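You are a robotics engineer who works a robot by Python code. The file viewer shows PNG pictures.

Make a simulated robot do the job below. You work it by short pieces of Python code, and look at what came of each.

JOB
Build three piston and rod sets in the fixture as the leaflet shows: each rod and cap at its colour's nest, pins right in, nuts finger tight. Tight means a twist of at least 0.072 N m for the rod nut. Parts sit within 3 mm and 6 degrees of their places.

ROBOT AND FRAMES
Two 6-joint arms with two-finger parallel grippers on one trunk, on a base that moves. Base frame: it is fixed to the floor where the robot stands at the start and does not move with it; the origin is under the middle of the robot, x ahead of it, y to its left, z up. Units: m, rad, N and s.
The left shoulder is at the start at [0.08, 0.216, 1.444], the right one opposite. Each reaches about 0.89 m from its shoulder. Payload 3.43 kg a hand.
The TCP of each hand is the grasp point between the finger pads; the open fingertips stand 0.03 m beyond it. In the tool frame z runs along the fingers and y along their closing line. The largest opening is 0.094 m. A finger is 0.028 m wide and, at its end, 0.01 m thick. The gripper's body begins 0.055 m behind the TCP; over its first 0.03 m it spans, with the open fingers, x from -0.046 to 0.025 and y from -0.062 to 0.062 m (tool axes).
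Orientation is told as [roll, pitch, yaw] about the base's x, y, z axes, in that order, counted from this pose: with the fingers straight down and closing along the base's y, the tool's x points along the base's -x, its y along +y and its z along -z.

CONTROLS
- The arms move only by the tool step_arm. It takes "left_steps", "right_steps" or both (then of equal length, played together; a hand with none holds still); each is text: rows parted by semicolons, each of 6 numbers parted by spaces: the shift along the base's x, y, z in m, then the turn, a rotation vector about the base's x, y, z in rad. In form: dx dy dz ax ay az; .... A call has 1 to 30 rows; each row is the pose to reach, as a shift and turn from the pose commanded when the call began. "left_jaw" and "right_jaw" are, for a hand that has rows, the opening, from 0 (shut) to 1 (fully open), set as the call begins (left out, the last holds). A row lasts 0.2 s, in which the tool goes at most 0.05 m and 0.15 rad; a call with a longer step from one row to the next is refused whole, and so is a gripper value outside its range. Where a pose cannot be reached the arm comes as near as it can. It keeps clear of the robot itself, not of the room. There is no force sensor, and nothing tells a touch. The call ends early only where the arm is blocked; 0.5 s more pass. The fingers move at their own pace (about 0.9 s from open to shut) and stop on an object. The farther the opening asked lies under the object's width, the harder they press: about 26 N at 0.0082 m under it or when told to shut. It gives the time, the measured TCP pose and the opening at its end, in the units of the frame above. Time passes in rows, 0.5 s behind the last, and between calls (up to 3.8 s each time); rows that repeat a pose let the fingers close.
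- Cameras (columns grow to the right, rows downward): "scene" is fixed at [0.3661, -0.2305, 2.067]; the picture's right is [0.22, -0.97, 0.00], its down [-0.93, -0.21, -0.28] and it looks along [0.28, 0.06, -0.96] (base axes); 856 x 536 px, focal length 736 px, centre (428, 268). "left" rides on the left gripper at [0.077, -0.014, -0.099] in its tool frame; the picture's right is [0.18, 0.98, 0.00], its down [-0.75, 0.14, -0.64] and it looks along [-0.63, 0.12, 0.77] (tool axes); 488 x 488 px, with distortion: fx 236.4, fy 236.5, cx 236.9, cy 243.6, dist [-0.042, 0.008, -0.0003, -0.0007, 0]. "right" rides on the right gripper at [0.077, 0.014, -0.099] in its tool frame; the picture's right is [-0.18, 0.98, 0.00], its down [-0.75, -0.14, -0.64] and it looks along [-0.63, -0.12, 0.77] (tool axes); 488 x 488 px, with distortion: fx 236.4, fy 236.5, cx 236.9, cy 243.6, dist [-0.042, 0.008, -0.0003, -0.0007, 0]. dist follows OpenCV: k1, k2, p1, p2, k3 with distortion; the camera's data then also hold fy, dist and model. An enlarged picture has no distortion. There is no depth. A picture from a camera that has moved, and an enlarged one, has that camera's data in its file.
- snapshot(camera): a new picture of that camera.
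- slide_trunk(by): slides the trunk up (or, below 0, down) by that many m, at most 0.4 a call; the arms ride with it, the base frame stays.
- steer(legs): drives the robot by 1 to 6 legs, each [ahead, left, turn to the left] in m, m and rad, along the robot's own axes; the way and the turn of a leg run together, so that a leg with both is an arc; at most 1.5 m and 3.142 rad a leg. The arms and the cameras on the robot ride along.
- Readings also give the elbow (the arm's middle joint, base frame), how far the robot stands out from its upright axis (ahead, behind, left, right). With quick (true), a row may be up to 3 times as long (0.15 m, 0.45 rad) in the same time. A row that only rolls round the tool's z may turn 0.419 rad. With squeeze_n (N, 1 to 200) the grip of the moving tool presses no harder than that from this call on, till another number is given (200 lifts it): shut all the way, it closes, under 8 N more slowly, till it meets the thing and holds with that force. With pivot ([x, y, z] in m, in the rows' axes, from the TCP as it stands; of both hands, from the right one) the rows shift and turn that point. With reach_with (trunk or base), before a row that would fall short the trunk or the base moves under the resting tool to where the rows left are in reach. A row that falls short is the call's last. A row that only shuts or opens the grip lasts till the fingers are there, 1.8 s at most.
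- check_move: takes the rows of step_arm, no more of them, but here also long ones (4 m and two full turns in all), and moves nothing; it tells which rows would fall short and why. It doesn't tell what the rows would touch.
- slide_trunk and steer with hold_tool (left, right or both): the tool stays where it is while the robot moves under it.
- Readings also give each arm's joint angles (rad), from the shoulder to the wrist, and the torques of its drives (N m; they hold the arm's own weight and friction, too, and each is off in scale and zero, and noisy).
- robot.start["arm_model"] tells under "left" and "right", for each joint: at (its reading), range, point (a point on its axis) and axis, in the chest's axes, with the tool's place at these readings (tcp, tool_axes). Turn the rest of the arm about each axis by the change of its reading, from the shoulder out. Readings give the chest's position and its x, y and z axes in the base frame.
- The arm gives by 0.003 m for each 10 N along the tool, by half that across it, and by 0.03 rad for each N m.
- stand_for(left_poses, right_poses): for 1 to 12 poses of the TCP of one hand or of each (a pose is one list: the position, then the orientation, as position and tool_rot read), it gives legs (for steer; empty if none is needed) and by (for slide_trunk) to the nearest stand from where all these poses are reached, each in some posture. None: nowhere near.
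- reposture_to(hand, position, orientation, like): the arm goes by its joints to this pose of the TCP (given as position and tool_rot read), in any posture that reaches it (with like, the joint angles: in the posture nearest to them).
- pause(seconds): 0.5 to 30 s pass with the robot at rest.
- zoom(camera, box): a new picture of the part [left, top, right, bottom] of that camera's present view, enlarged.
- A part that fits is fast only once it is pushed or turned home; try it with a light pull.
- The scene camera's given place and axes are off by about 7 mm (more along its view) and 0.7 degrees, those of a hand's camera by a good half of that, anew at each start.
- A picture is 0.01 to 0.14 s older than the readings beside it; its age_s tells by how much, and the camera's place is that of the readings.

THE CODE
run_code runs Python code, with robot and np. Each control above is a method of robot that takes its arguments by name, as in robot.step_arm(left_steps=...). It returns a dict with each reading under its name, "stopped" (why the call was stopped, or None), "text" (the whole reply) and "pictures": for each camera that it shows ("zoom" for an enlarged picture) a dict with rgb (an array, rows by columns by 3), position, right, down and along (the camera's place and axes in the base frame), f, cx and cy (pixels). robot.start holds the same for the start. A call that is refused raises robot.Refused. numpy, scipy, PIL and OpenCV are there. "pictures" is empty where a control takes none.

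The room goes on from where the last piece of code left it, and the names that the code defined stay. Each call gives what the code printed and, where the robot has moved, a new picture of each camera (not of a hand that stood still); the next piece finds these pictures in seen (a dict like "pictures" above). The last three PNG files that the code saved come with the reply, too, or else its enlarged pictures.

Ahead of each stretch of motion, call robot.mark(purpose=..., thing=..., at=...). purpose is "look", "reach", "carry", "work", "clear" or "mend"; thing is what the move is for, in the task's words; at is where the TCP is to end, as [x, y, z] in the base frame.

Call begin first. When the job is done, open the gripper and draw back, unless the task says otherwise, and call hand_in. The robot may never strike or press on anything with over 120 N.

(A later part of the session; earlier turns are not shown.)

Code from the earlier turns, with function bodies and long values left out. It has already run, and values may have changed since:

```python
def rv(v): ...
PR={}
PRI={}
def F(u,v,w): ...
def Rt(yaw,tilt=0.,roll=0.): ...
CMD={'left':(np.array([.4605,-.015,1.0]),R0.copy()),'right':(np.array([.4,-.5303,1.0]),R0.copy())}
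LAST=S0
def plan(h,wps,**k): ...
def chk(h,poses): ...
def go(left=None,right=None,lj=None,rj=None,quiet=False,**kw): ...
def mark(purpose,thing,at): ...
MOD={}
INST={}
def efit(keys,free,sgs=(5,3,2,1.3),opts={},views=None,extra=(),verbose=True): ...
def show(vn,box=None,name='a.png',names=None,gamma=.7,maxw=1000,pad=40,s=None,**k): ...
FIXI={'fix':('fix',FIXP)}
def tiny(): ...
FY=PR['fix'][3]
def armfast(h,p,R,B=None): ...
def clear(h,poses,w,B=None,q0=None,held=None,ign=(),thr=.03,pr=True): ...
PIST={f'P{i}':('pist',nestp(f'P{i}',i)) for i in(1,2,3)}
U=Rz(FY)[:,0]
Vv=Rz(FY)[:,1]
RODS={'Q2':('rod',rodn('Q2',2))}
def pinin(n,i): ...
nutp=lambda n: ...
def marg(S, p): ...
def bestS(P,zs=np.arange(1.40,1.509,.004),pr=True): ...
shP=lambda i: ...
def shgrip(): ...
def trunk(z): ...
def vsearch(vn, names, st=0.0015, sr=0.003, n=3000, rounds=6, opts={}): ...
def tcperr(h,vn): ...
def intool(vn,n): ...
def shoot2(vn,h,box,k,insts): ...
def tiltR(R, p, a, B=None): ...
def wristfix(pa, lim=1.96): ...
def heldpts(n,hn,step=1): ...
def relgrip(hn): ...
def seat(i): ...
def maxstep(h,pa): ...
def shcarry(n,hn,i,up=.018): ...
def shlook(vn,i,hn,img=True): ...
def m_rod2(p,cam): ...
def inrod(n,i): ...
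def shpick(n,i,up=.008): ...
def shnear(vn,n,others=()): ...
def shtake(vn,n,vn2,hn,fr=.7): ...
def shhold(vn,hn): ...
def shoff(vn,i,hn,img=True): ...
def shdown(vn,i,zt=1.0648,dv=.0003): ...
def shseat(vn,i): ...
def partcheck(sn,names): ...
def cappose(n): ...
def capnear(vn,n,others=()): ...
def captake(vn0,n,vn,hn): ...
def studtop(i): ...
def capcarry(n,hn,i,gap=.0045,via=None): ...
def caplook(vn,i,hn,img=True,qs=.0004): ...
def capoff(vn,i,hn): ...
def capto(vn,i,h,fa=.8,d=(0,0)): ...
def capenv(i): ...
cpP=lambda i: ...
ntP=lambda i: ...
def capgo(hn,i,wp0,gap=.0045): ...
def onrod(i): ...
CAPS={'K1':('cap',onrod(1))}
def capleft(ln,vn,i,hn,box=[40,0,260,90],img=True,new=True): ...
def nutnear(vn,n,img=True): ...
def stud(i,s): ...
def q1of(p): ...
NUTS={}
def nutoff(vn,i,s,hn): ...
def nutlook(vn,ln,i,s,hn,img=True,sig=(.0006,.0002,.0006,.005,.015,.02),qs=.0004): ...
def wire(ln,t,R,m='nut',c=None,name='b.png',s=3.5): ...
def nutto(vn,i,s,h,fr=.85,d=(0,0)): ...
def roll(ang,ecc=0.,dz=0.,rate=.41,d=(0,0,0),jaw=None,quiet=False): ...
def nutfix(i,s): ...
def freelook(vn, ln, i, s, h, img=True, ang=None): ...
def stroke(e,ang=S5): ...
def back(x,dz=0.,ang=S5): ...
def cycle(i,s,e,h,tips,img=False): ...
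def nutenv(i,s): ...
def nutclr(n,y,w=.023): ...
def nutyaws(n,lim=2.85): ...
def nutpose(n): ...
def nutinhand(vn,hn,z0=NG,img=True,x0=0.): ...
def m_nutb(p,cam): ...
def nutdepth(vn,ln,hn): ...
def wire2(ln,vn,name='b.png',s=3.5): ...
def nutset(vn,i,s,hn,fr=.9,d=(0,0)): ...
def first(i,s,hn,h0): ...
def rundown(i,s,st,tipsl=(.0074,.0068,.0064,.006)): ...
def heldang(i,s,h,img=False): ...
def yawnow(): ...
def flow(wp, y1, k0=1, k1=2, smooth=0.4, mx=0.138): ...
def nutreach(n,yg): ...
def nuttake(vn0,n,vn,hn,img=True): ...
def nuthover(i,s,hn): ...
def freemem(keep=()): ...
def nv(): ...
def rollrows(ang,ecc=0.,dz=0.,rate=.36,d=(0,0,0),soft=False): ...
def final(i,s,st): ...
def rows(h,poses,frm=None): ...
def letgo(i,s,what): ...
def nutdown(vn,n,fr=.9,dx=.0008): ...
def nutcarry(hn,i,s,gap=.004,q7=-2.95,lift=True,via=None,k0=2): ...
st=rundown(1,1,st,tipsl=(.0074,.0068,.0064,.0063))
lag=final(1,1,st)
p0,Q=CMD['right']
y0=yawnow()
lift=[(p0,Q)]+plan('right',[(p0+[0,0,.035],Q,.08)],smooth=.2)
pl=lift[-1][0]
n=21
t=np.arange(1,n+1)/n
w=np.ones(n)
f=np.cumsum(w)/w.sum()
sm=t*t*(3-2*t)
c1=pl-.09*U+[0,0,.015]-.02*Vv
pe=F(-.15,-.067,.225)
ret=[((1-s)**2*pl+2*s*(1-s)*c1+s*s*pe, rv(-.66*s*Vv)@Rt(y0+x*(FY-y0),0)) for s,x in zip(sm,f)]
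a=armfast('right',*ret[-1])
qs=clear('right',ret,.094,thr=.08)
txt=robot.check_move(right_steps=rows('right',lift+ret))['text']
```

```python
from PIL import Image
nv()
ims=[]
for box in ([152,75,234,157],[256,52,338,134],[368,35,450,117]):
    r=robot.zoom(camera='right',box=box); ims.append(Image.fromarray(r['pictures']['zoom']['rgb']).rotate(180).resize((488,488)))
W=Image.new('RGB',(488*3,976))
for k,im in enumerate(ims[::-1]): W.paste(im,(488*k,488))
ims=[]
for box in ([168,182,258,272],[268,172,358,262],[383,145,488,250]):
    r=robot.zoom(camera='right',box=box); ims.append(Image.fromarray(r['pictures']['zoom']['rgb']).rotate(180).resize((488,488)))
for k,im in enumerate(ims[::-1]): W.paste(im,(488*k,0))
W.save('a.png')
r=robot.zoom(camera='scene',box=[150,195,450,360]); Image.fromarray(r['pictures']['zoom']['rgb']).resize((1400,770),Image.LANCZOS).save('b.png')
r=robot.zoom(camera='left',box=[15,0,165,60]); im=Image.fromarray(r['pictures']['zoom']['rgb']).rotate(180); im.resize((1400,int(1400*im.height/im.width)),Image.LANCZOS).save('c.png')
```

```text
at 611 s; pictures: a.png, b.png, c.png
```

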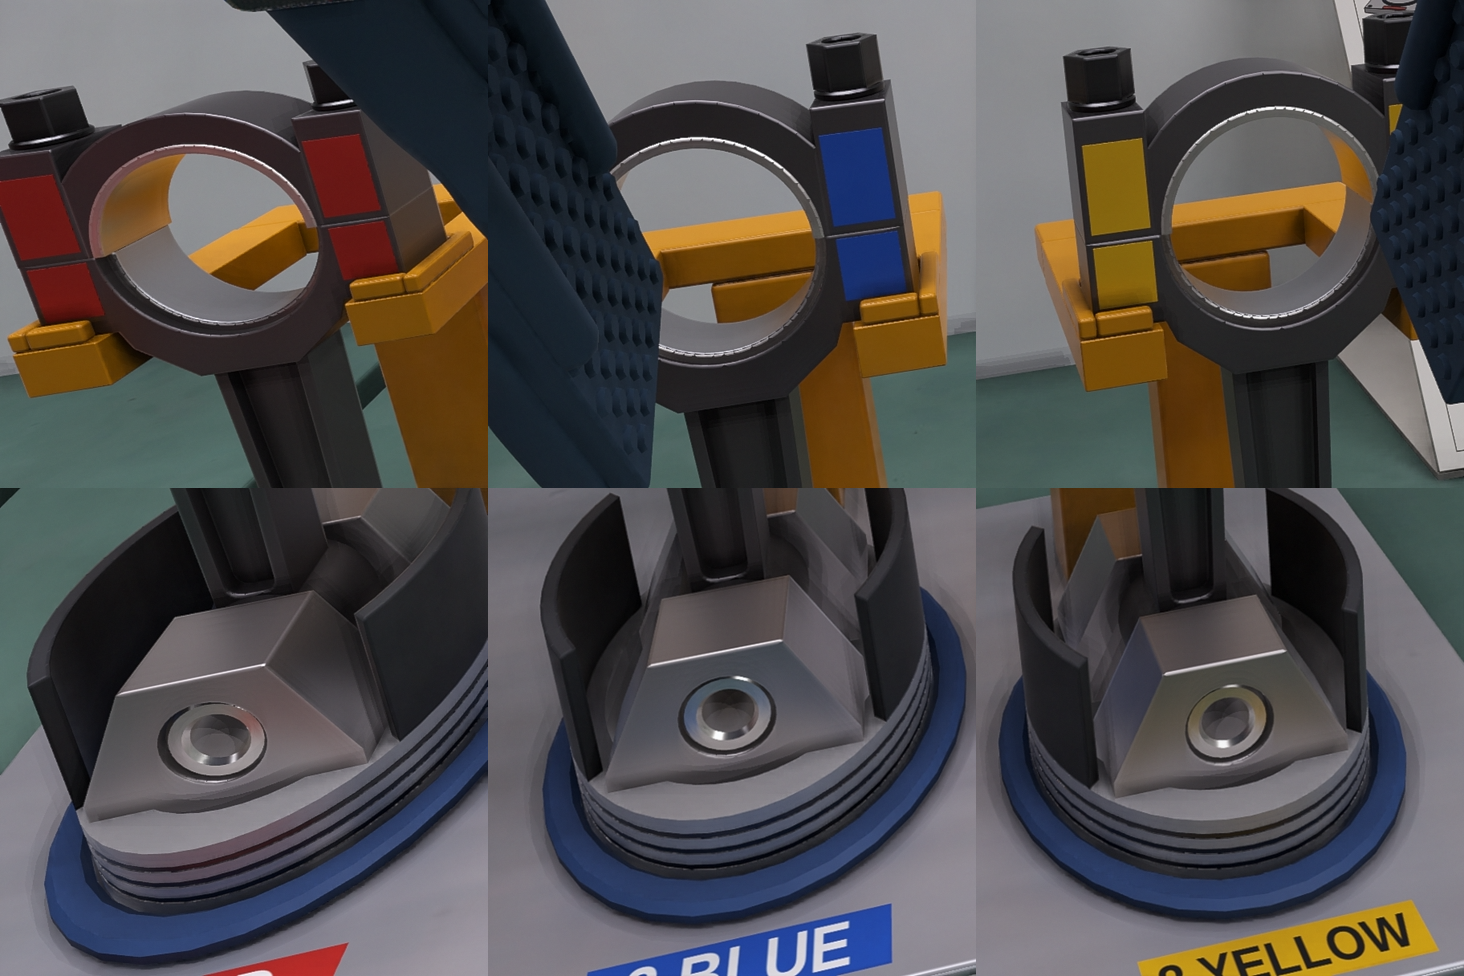

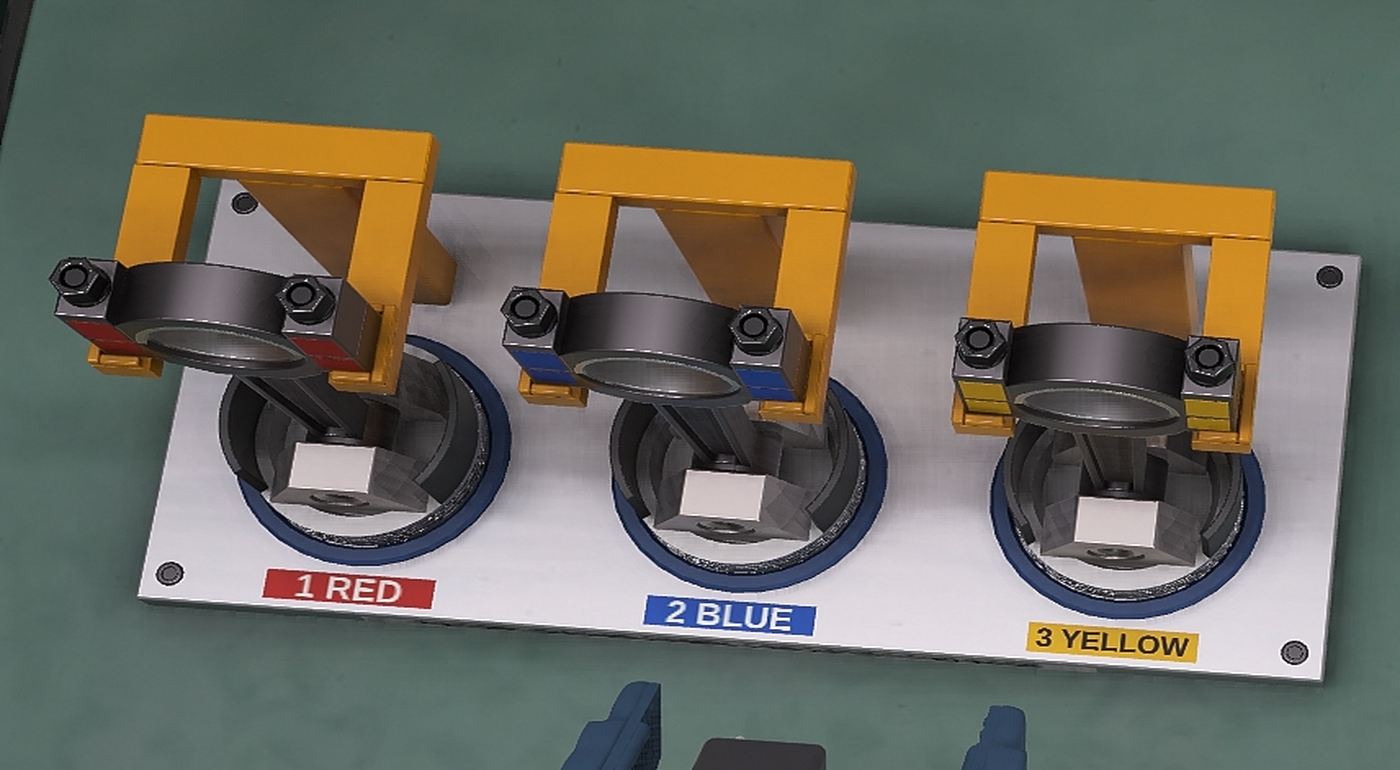

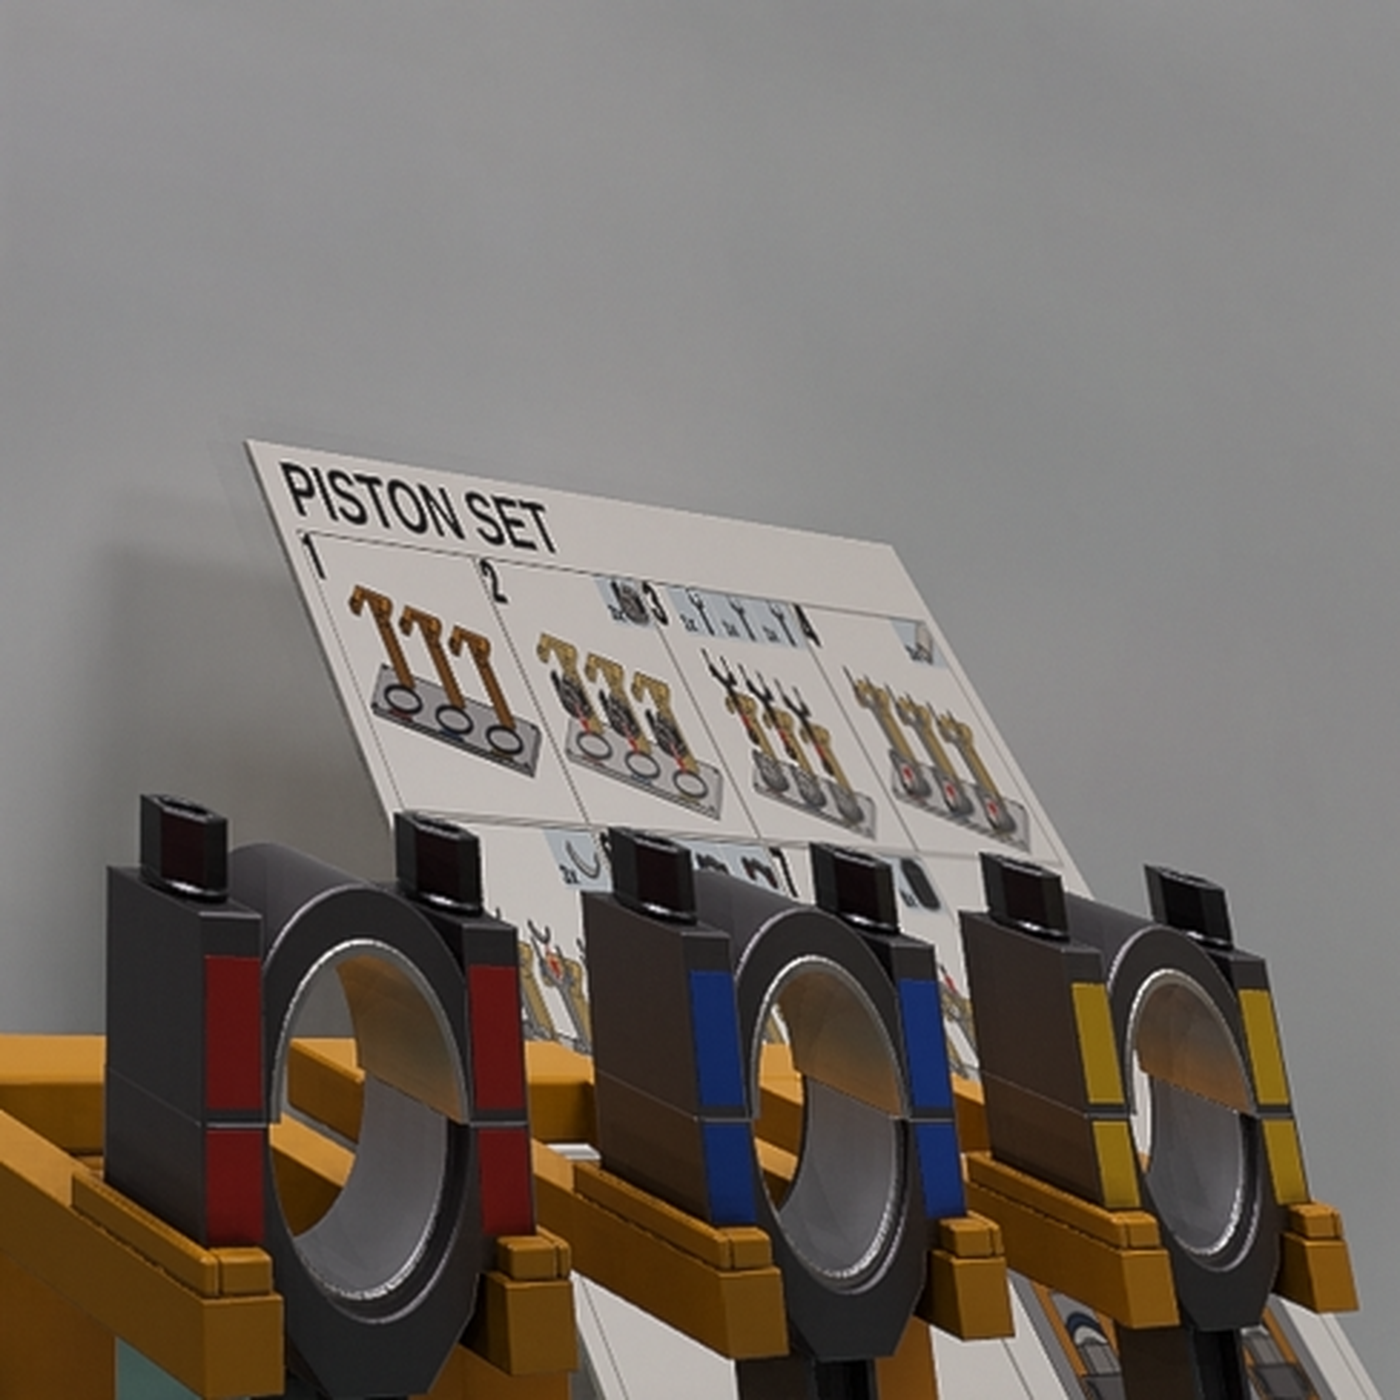

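```python
print(list(MOD)); print({k:v[0] for k,v in dict(FIXI,**RODS,**CAPS,**NUTS,**PIST).items()})
seen_={}
for vv,d in INST.items():
    for k,x in d.items():
        if x[0] in ('shell','pin') or k.startswith(('sh','pn')): seen_[k]=(vv,x)
print({k:(a,x[0]) for k,(a,x) in seen_.items()})
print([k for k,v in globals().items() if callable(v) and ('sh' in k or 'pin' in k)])
```

```text
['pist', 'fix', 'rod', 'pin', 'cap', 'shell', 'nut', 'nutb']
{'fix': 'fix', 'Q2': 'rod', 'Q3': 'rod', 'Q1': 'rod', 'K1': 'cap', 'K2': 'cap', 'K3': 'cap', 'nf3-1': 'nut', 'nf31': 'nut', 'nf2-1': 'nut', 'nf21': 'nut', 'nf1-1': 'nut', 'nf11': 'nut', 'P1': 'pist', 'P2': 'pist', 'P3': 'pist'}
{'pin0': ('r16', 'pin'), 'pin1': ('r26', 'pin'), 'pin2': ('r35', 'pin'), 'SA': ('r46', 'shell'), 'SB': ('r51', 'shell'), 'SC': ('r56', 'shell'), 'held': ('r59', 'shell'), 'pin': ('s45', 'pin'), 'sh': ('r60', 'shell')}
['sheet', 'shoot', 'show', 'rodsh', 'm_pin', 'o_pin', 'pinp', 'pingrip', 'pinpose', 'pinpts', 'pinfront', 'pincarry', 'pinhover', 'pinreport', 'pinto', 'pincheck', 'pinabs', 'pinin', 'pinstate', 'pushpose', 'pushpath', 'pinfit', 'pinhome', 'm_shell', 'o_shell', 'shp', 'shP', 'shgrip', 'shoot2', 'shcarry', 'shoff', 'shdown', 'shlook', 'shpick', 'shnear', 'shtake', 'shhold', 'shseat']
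at 611 s; pictures: none, as the robot has not moved
```

```python
vn,ln=nv()
I_=dict(FIXI,**PIST,**RODS,**CAPS,**NUTS)
for i in (1,2,3):
    I_[f'sh{i}']=('shell',inrod(f'sh{i}',i)); I_[f'pn{i}']=('pin',pinin(f'pn{i}',i))
shoot2(vn,'right',[110,0,488,275],5,I_)
vsearch(vn,['fix','P1','P2','P3','Q1','Q2','Q3'])
for i in (1,2,3):
    PRI[f'sh{i}']=(PR[f'sh{i}'].copy(),np.array([.002,.0002,.0002,.03,.003,.005]))
    PRI[f'pn{i}']=(PR[f'pn{i}'].copy(),np.array([.002,.00015,.00015,.001,.001]))
    PRI[f'Q{i}']=(PR[f'Q{i}'].copy(),np.array([.0005,.0005,.0003,.001,.002,.008]))
ks=[(vn,k) for k in ['fix','P1','P2','P3','Q1','Q2','Q3','K1','K2','K3']]
efit(ks,['v_'+vn,'P1','P2','P3','Q1','Q2','Q3'],sgs=(4,2.5,1.5),verbose=False)
o={(vn,f'pn{i}'):dict(only=('end-1','mouth')) for i in (1,2,3)}
efit([(vn,f'{a}{i}') for a in('sh','pn') for i in(1,2,3)],[f'{a}{i}' for a in('sh','pn') for i in(1,2,3)],sgs=(3,2,1.3),opts=o)
for a in ('P','Q','sh','pn'):
    for i in (1,2,3): print(a,i,(PR[f'{a}{i}']*1000).round(2))
show(vn,[0,200,1900,1400],'a.png',s=.8)
```

```text
r147 camera-derived tcp err [-0.5  0.5  0.4] [-3.2  4.9  8.5]
('r147', 'fix') 1428 med 0.41; ('r147', 'P1') 949 med 0.4; ('r147', 'P2') 883 med 0.42; ('r147', 'P3') 805 med 0.43; ('r147', 'Q1') 309 med 1.33; ('r147', 'Q2') 282 med 1.14; ('r147', 'Q3') 278 med 1.03; ('r147', 'K1') 240 med 0.34; ('r147', 'K2') 200 med 0.33; ('r147', 'K3') 232 med 0.31; ('r147', 'sh1') 89 med 0.36; ('r147', 'sh2') 55 med 1.38; ('r147', 'sh3') 69 med 1.09; ('r147', 'pn1') 34 med 0.92; ('r147', 'pn2') 53 med 0.32; ('r147', 'pn3') 50 med 0.27; 
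P 1 [ 0.52  0.21 -0.38 -0.   -0.08  1.96]
P 2 [ 0.34  0.08 -0.36  0.02 -0.09 -9.89]
P 3 [ 0.69 -0.01 -0.36 -0.03 -0.07 -4.28]
Q 1 [-0.63 -0.23  1.05  0.56 -5.74 -7.62]
Q 2 [ -0.01   0.1    0.94  -0.95  -7.9  -20.28]
Q 3 [-0.25  0.57  1.    1.02 -4.82 -8.23]
sh 1 [ 1.28  0.08 -0.13 -8.45 -1.17  1.33]
sh 2 [-1.09  0.11 -0.1   0.23 -1.02  2.53]
sh 3 [-0.86  0.04 -0.08 -6.26 -0.66  2.27]
pn 1 [ 1.43 -0.09 -0.22 -0.02  0.1 ]
pn 2 [-0.77 -0.   -0.2  -0.    0.  ]
pn 3 [-0.55  0.13 -0.22 -0.03 -0.15]
a.png origin 0 200 scale 0.8
at 611 s; pictures: a.png
```

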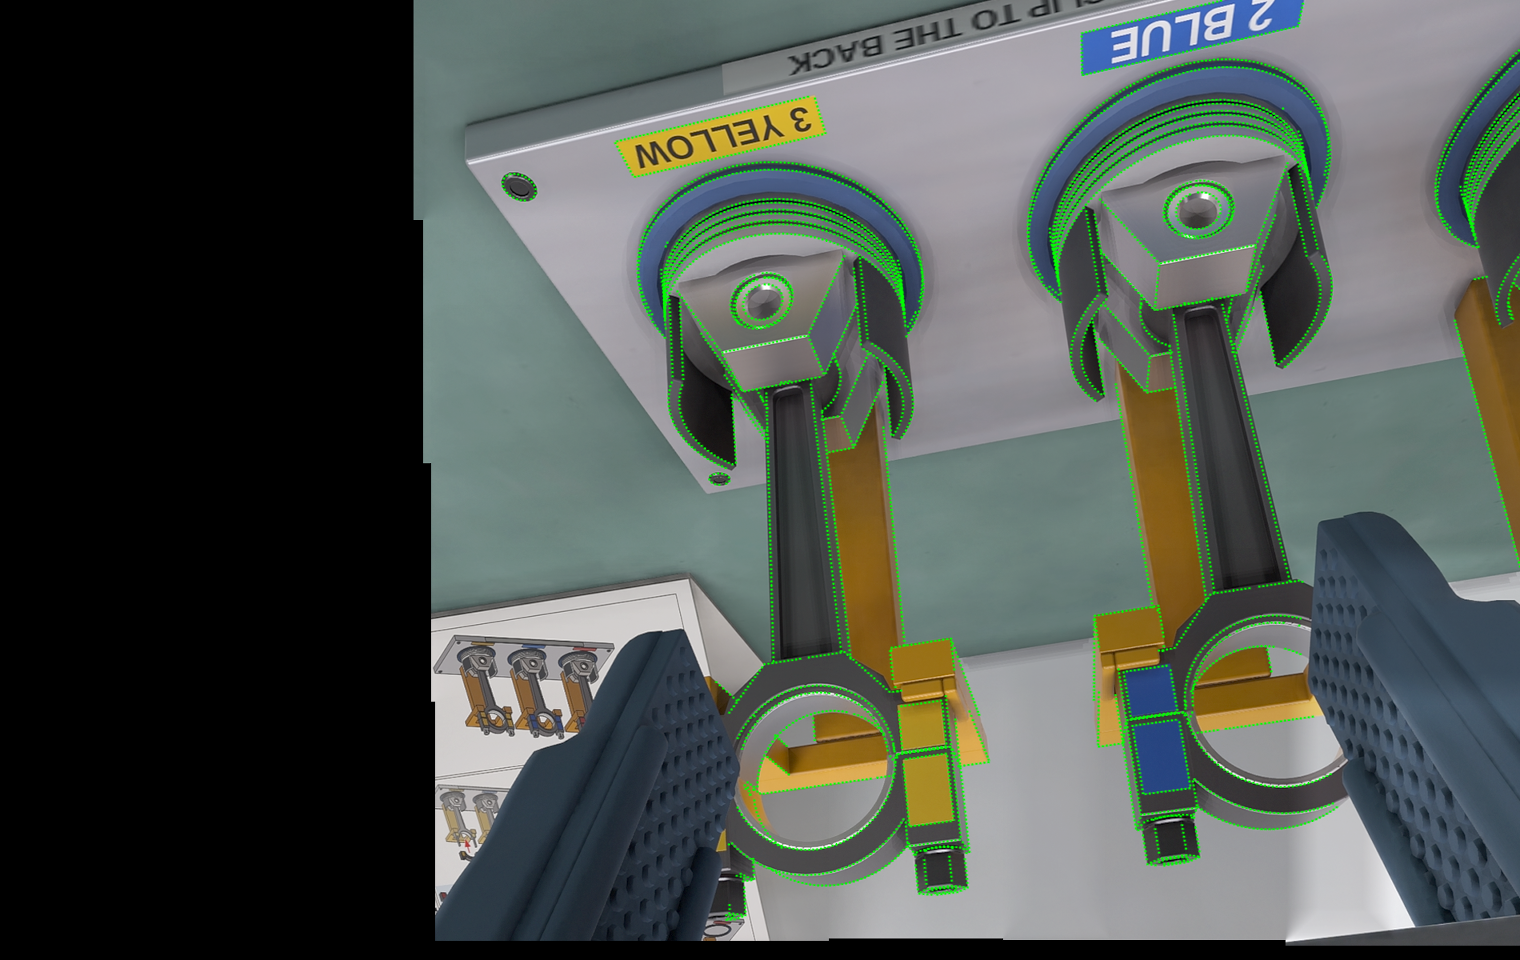

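```python
r=robot.zoom(camera='right',box=[130,0,440,110]); im=Image.fromarray(r['pictures']['zoom']['rgb']).rotate(180); im.resize((1200,int(1200*im.height/im.width)),Image.LANCZOS).save('a.png')
r=robot.zoom(camera='scene',box=[470,35,785,230]); im=Image.fromarray(r['pictures']['zoom']['rgb']); im.resize((1400,int(1400*im.height/im.width)),Image.LANCZOS).save('b.png')
tiny()
```

```text
at 611 s; pictures: a.png, b.png, t.png
```

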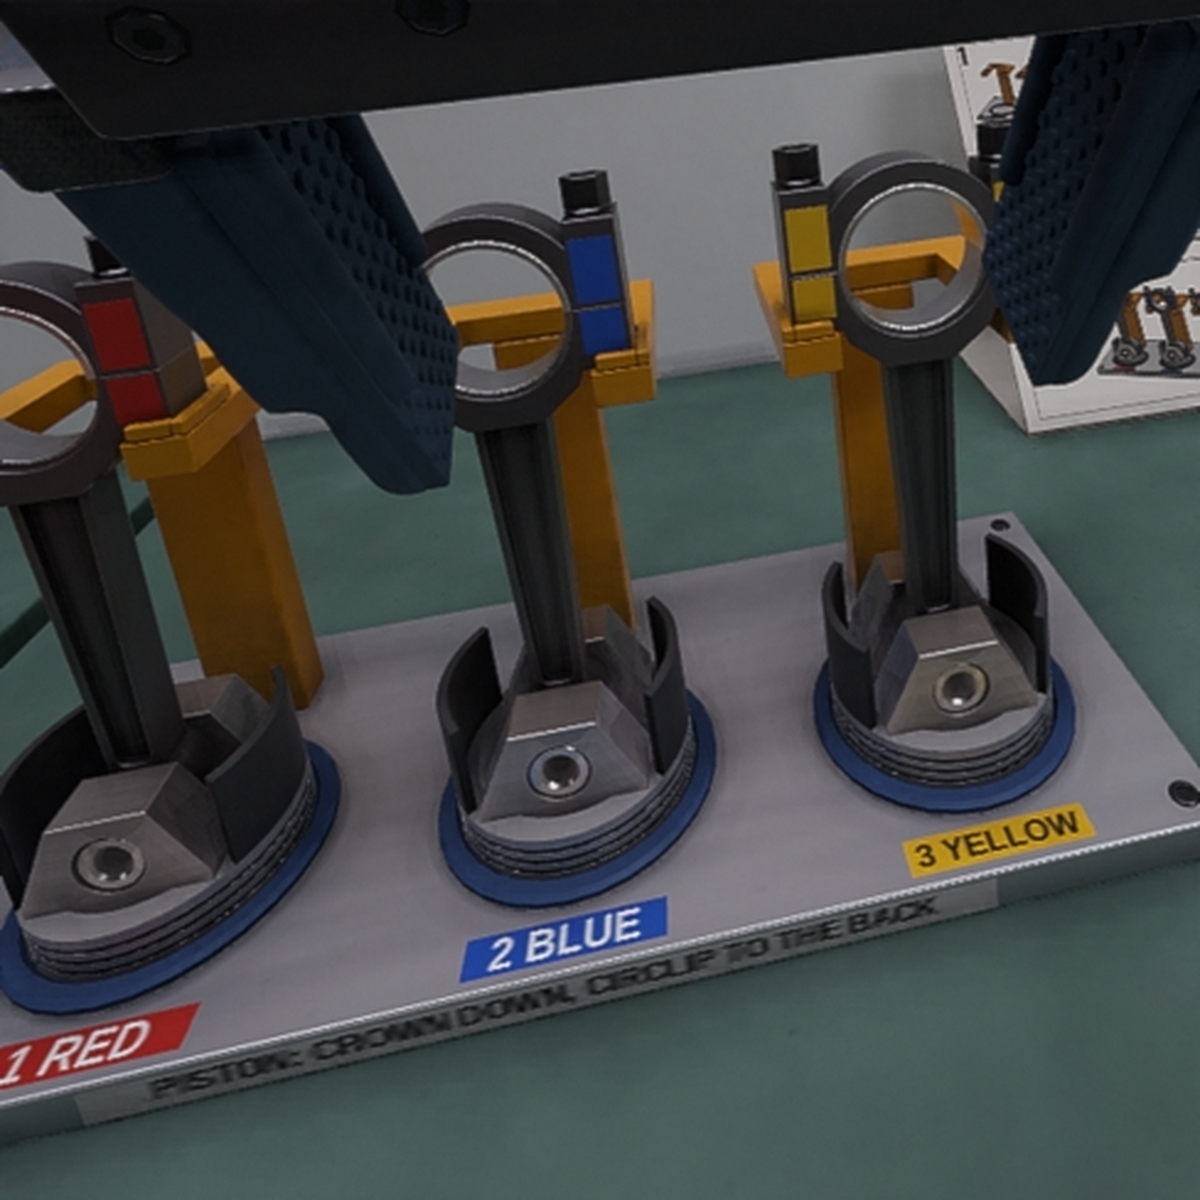

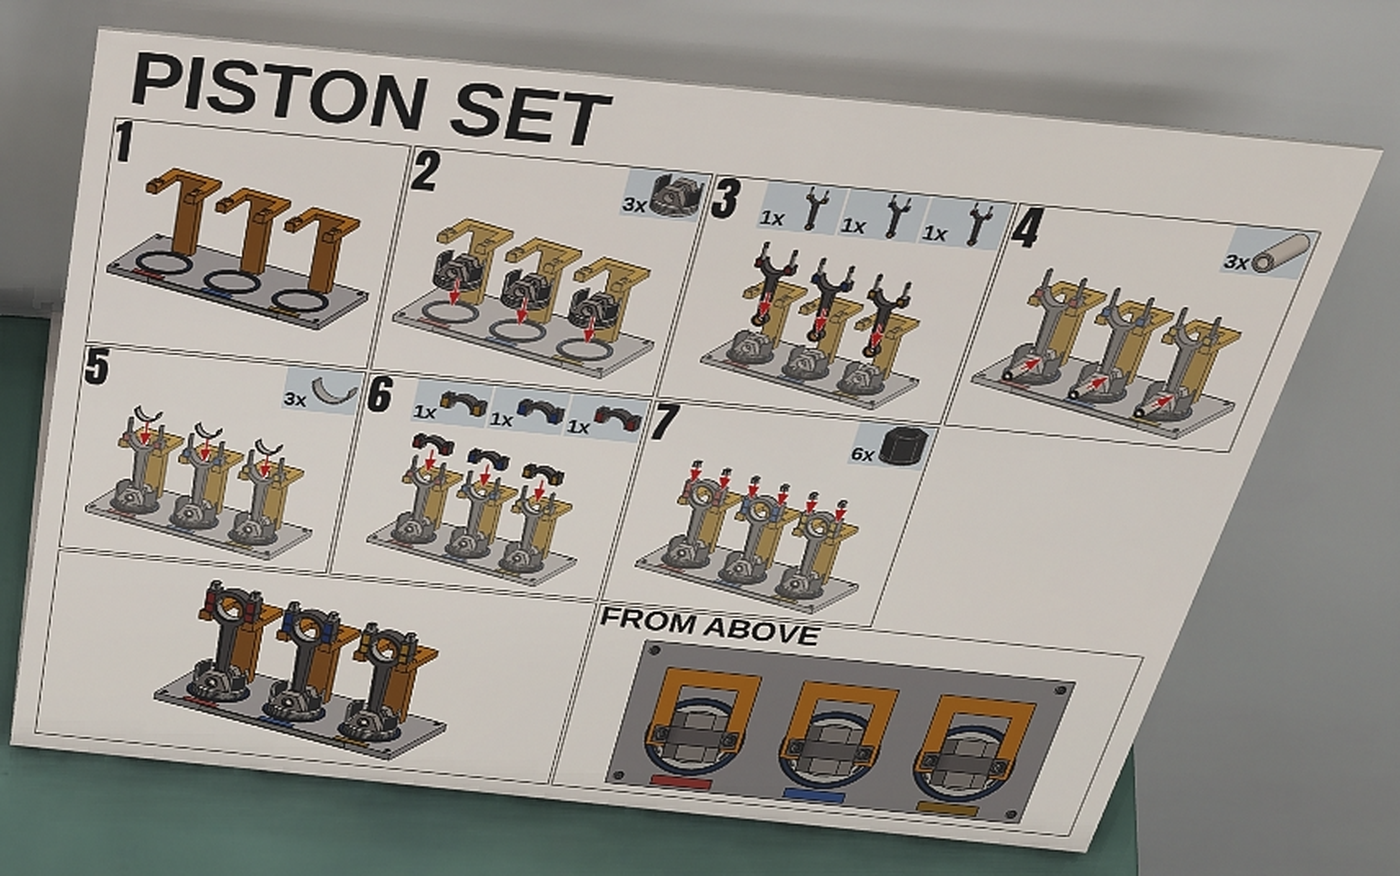

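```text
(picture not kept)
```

Request:
hand_in()

```text
Handed in.
```

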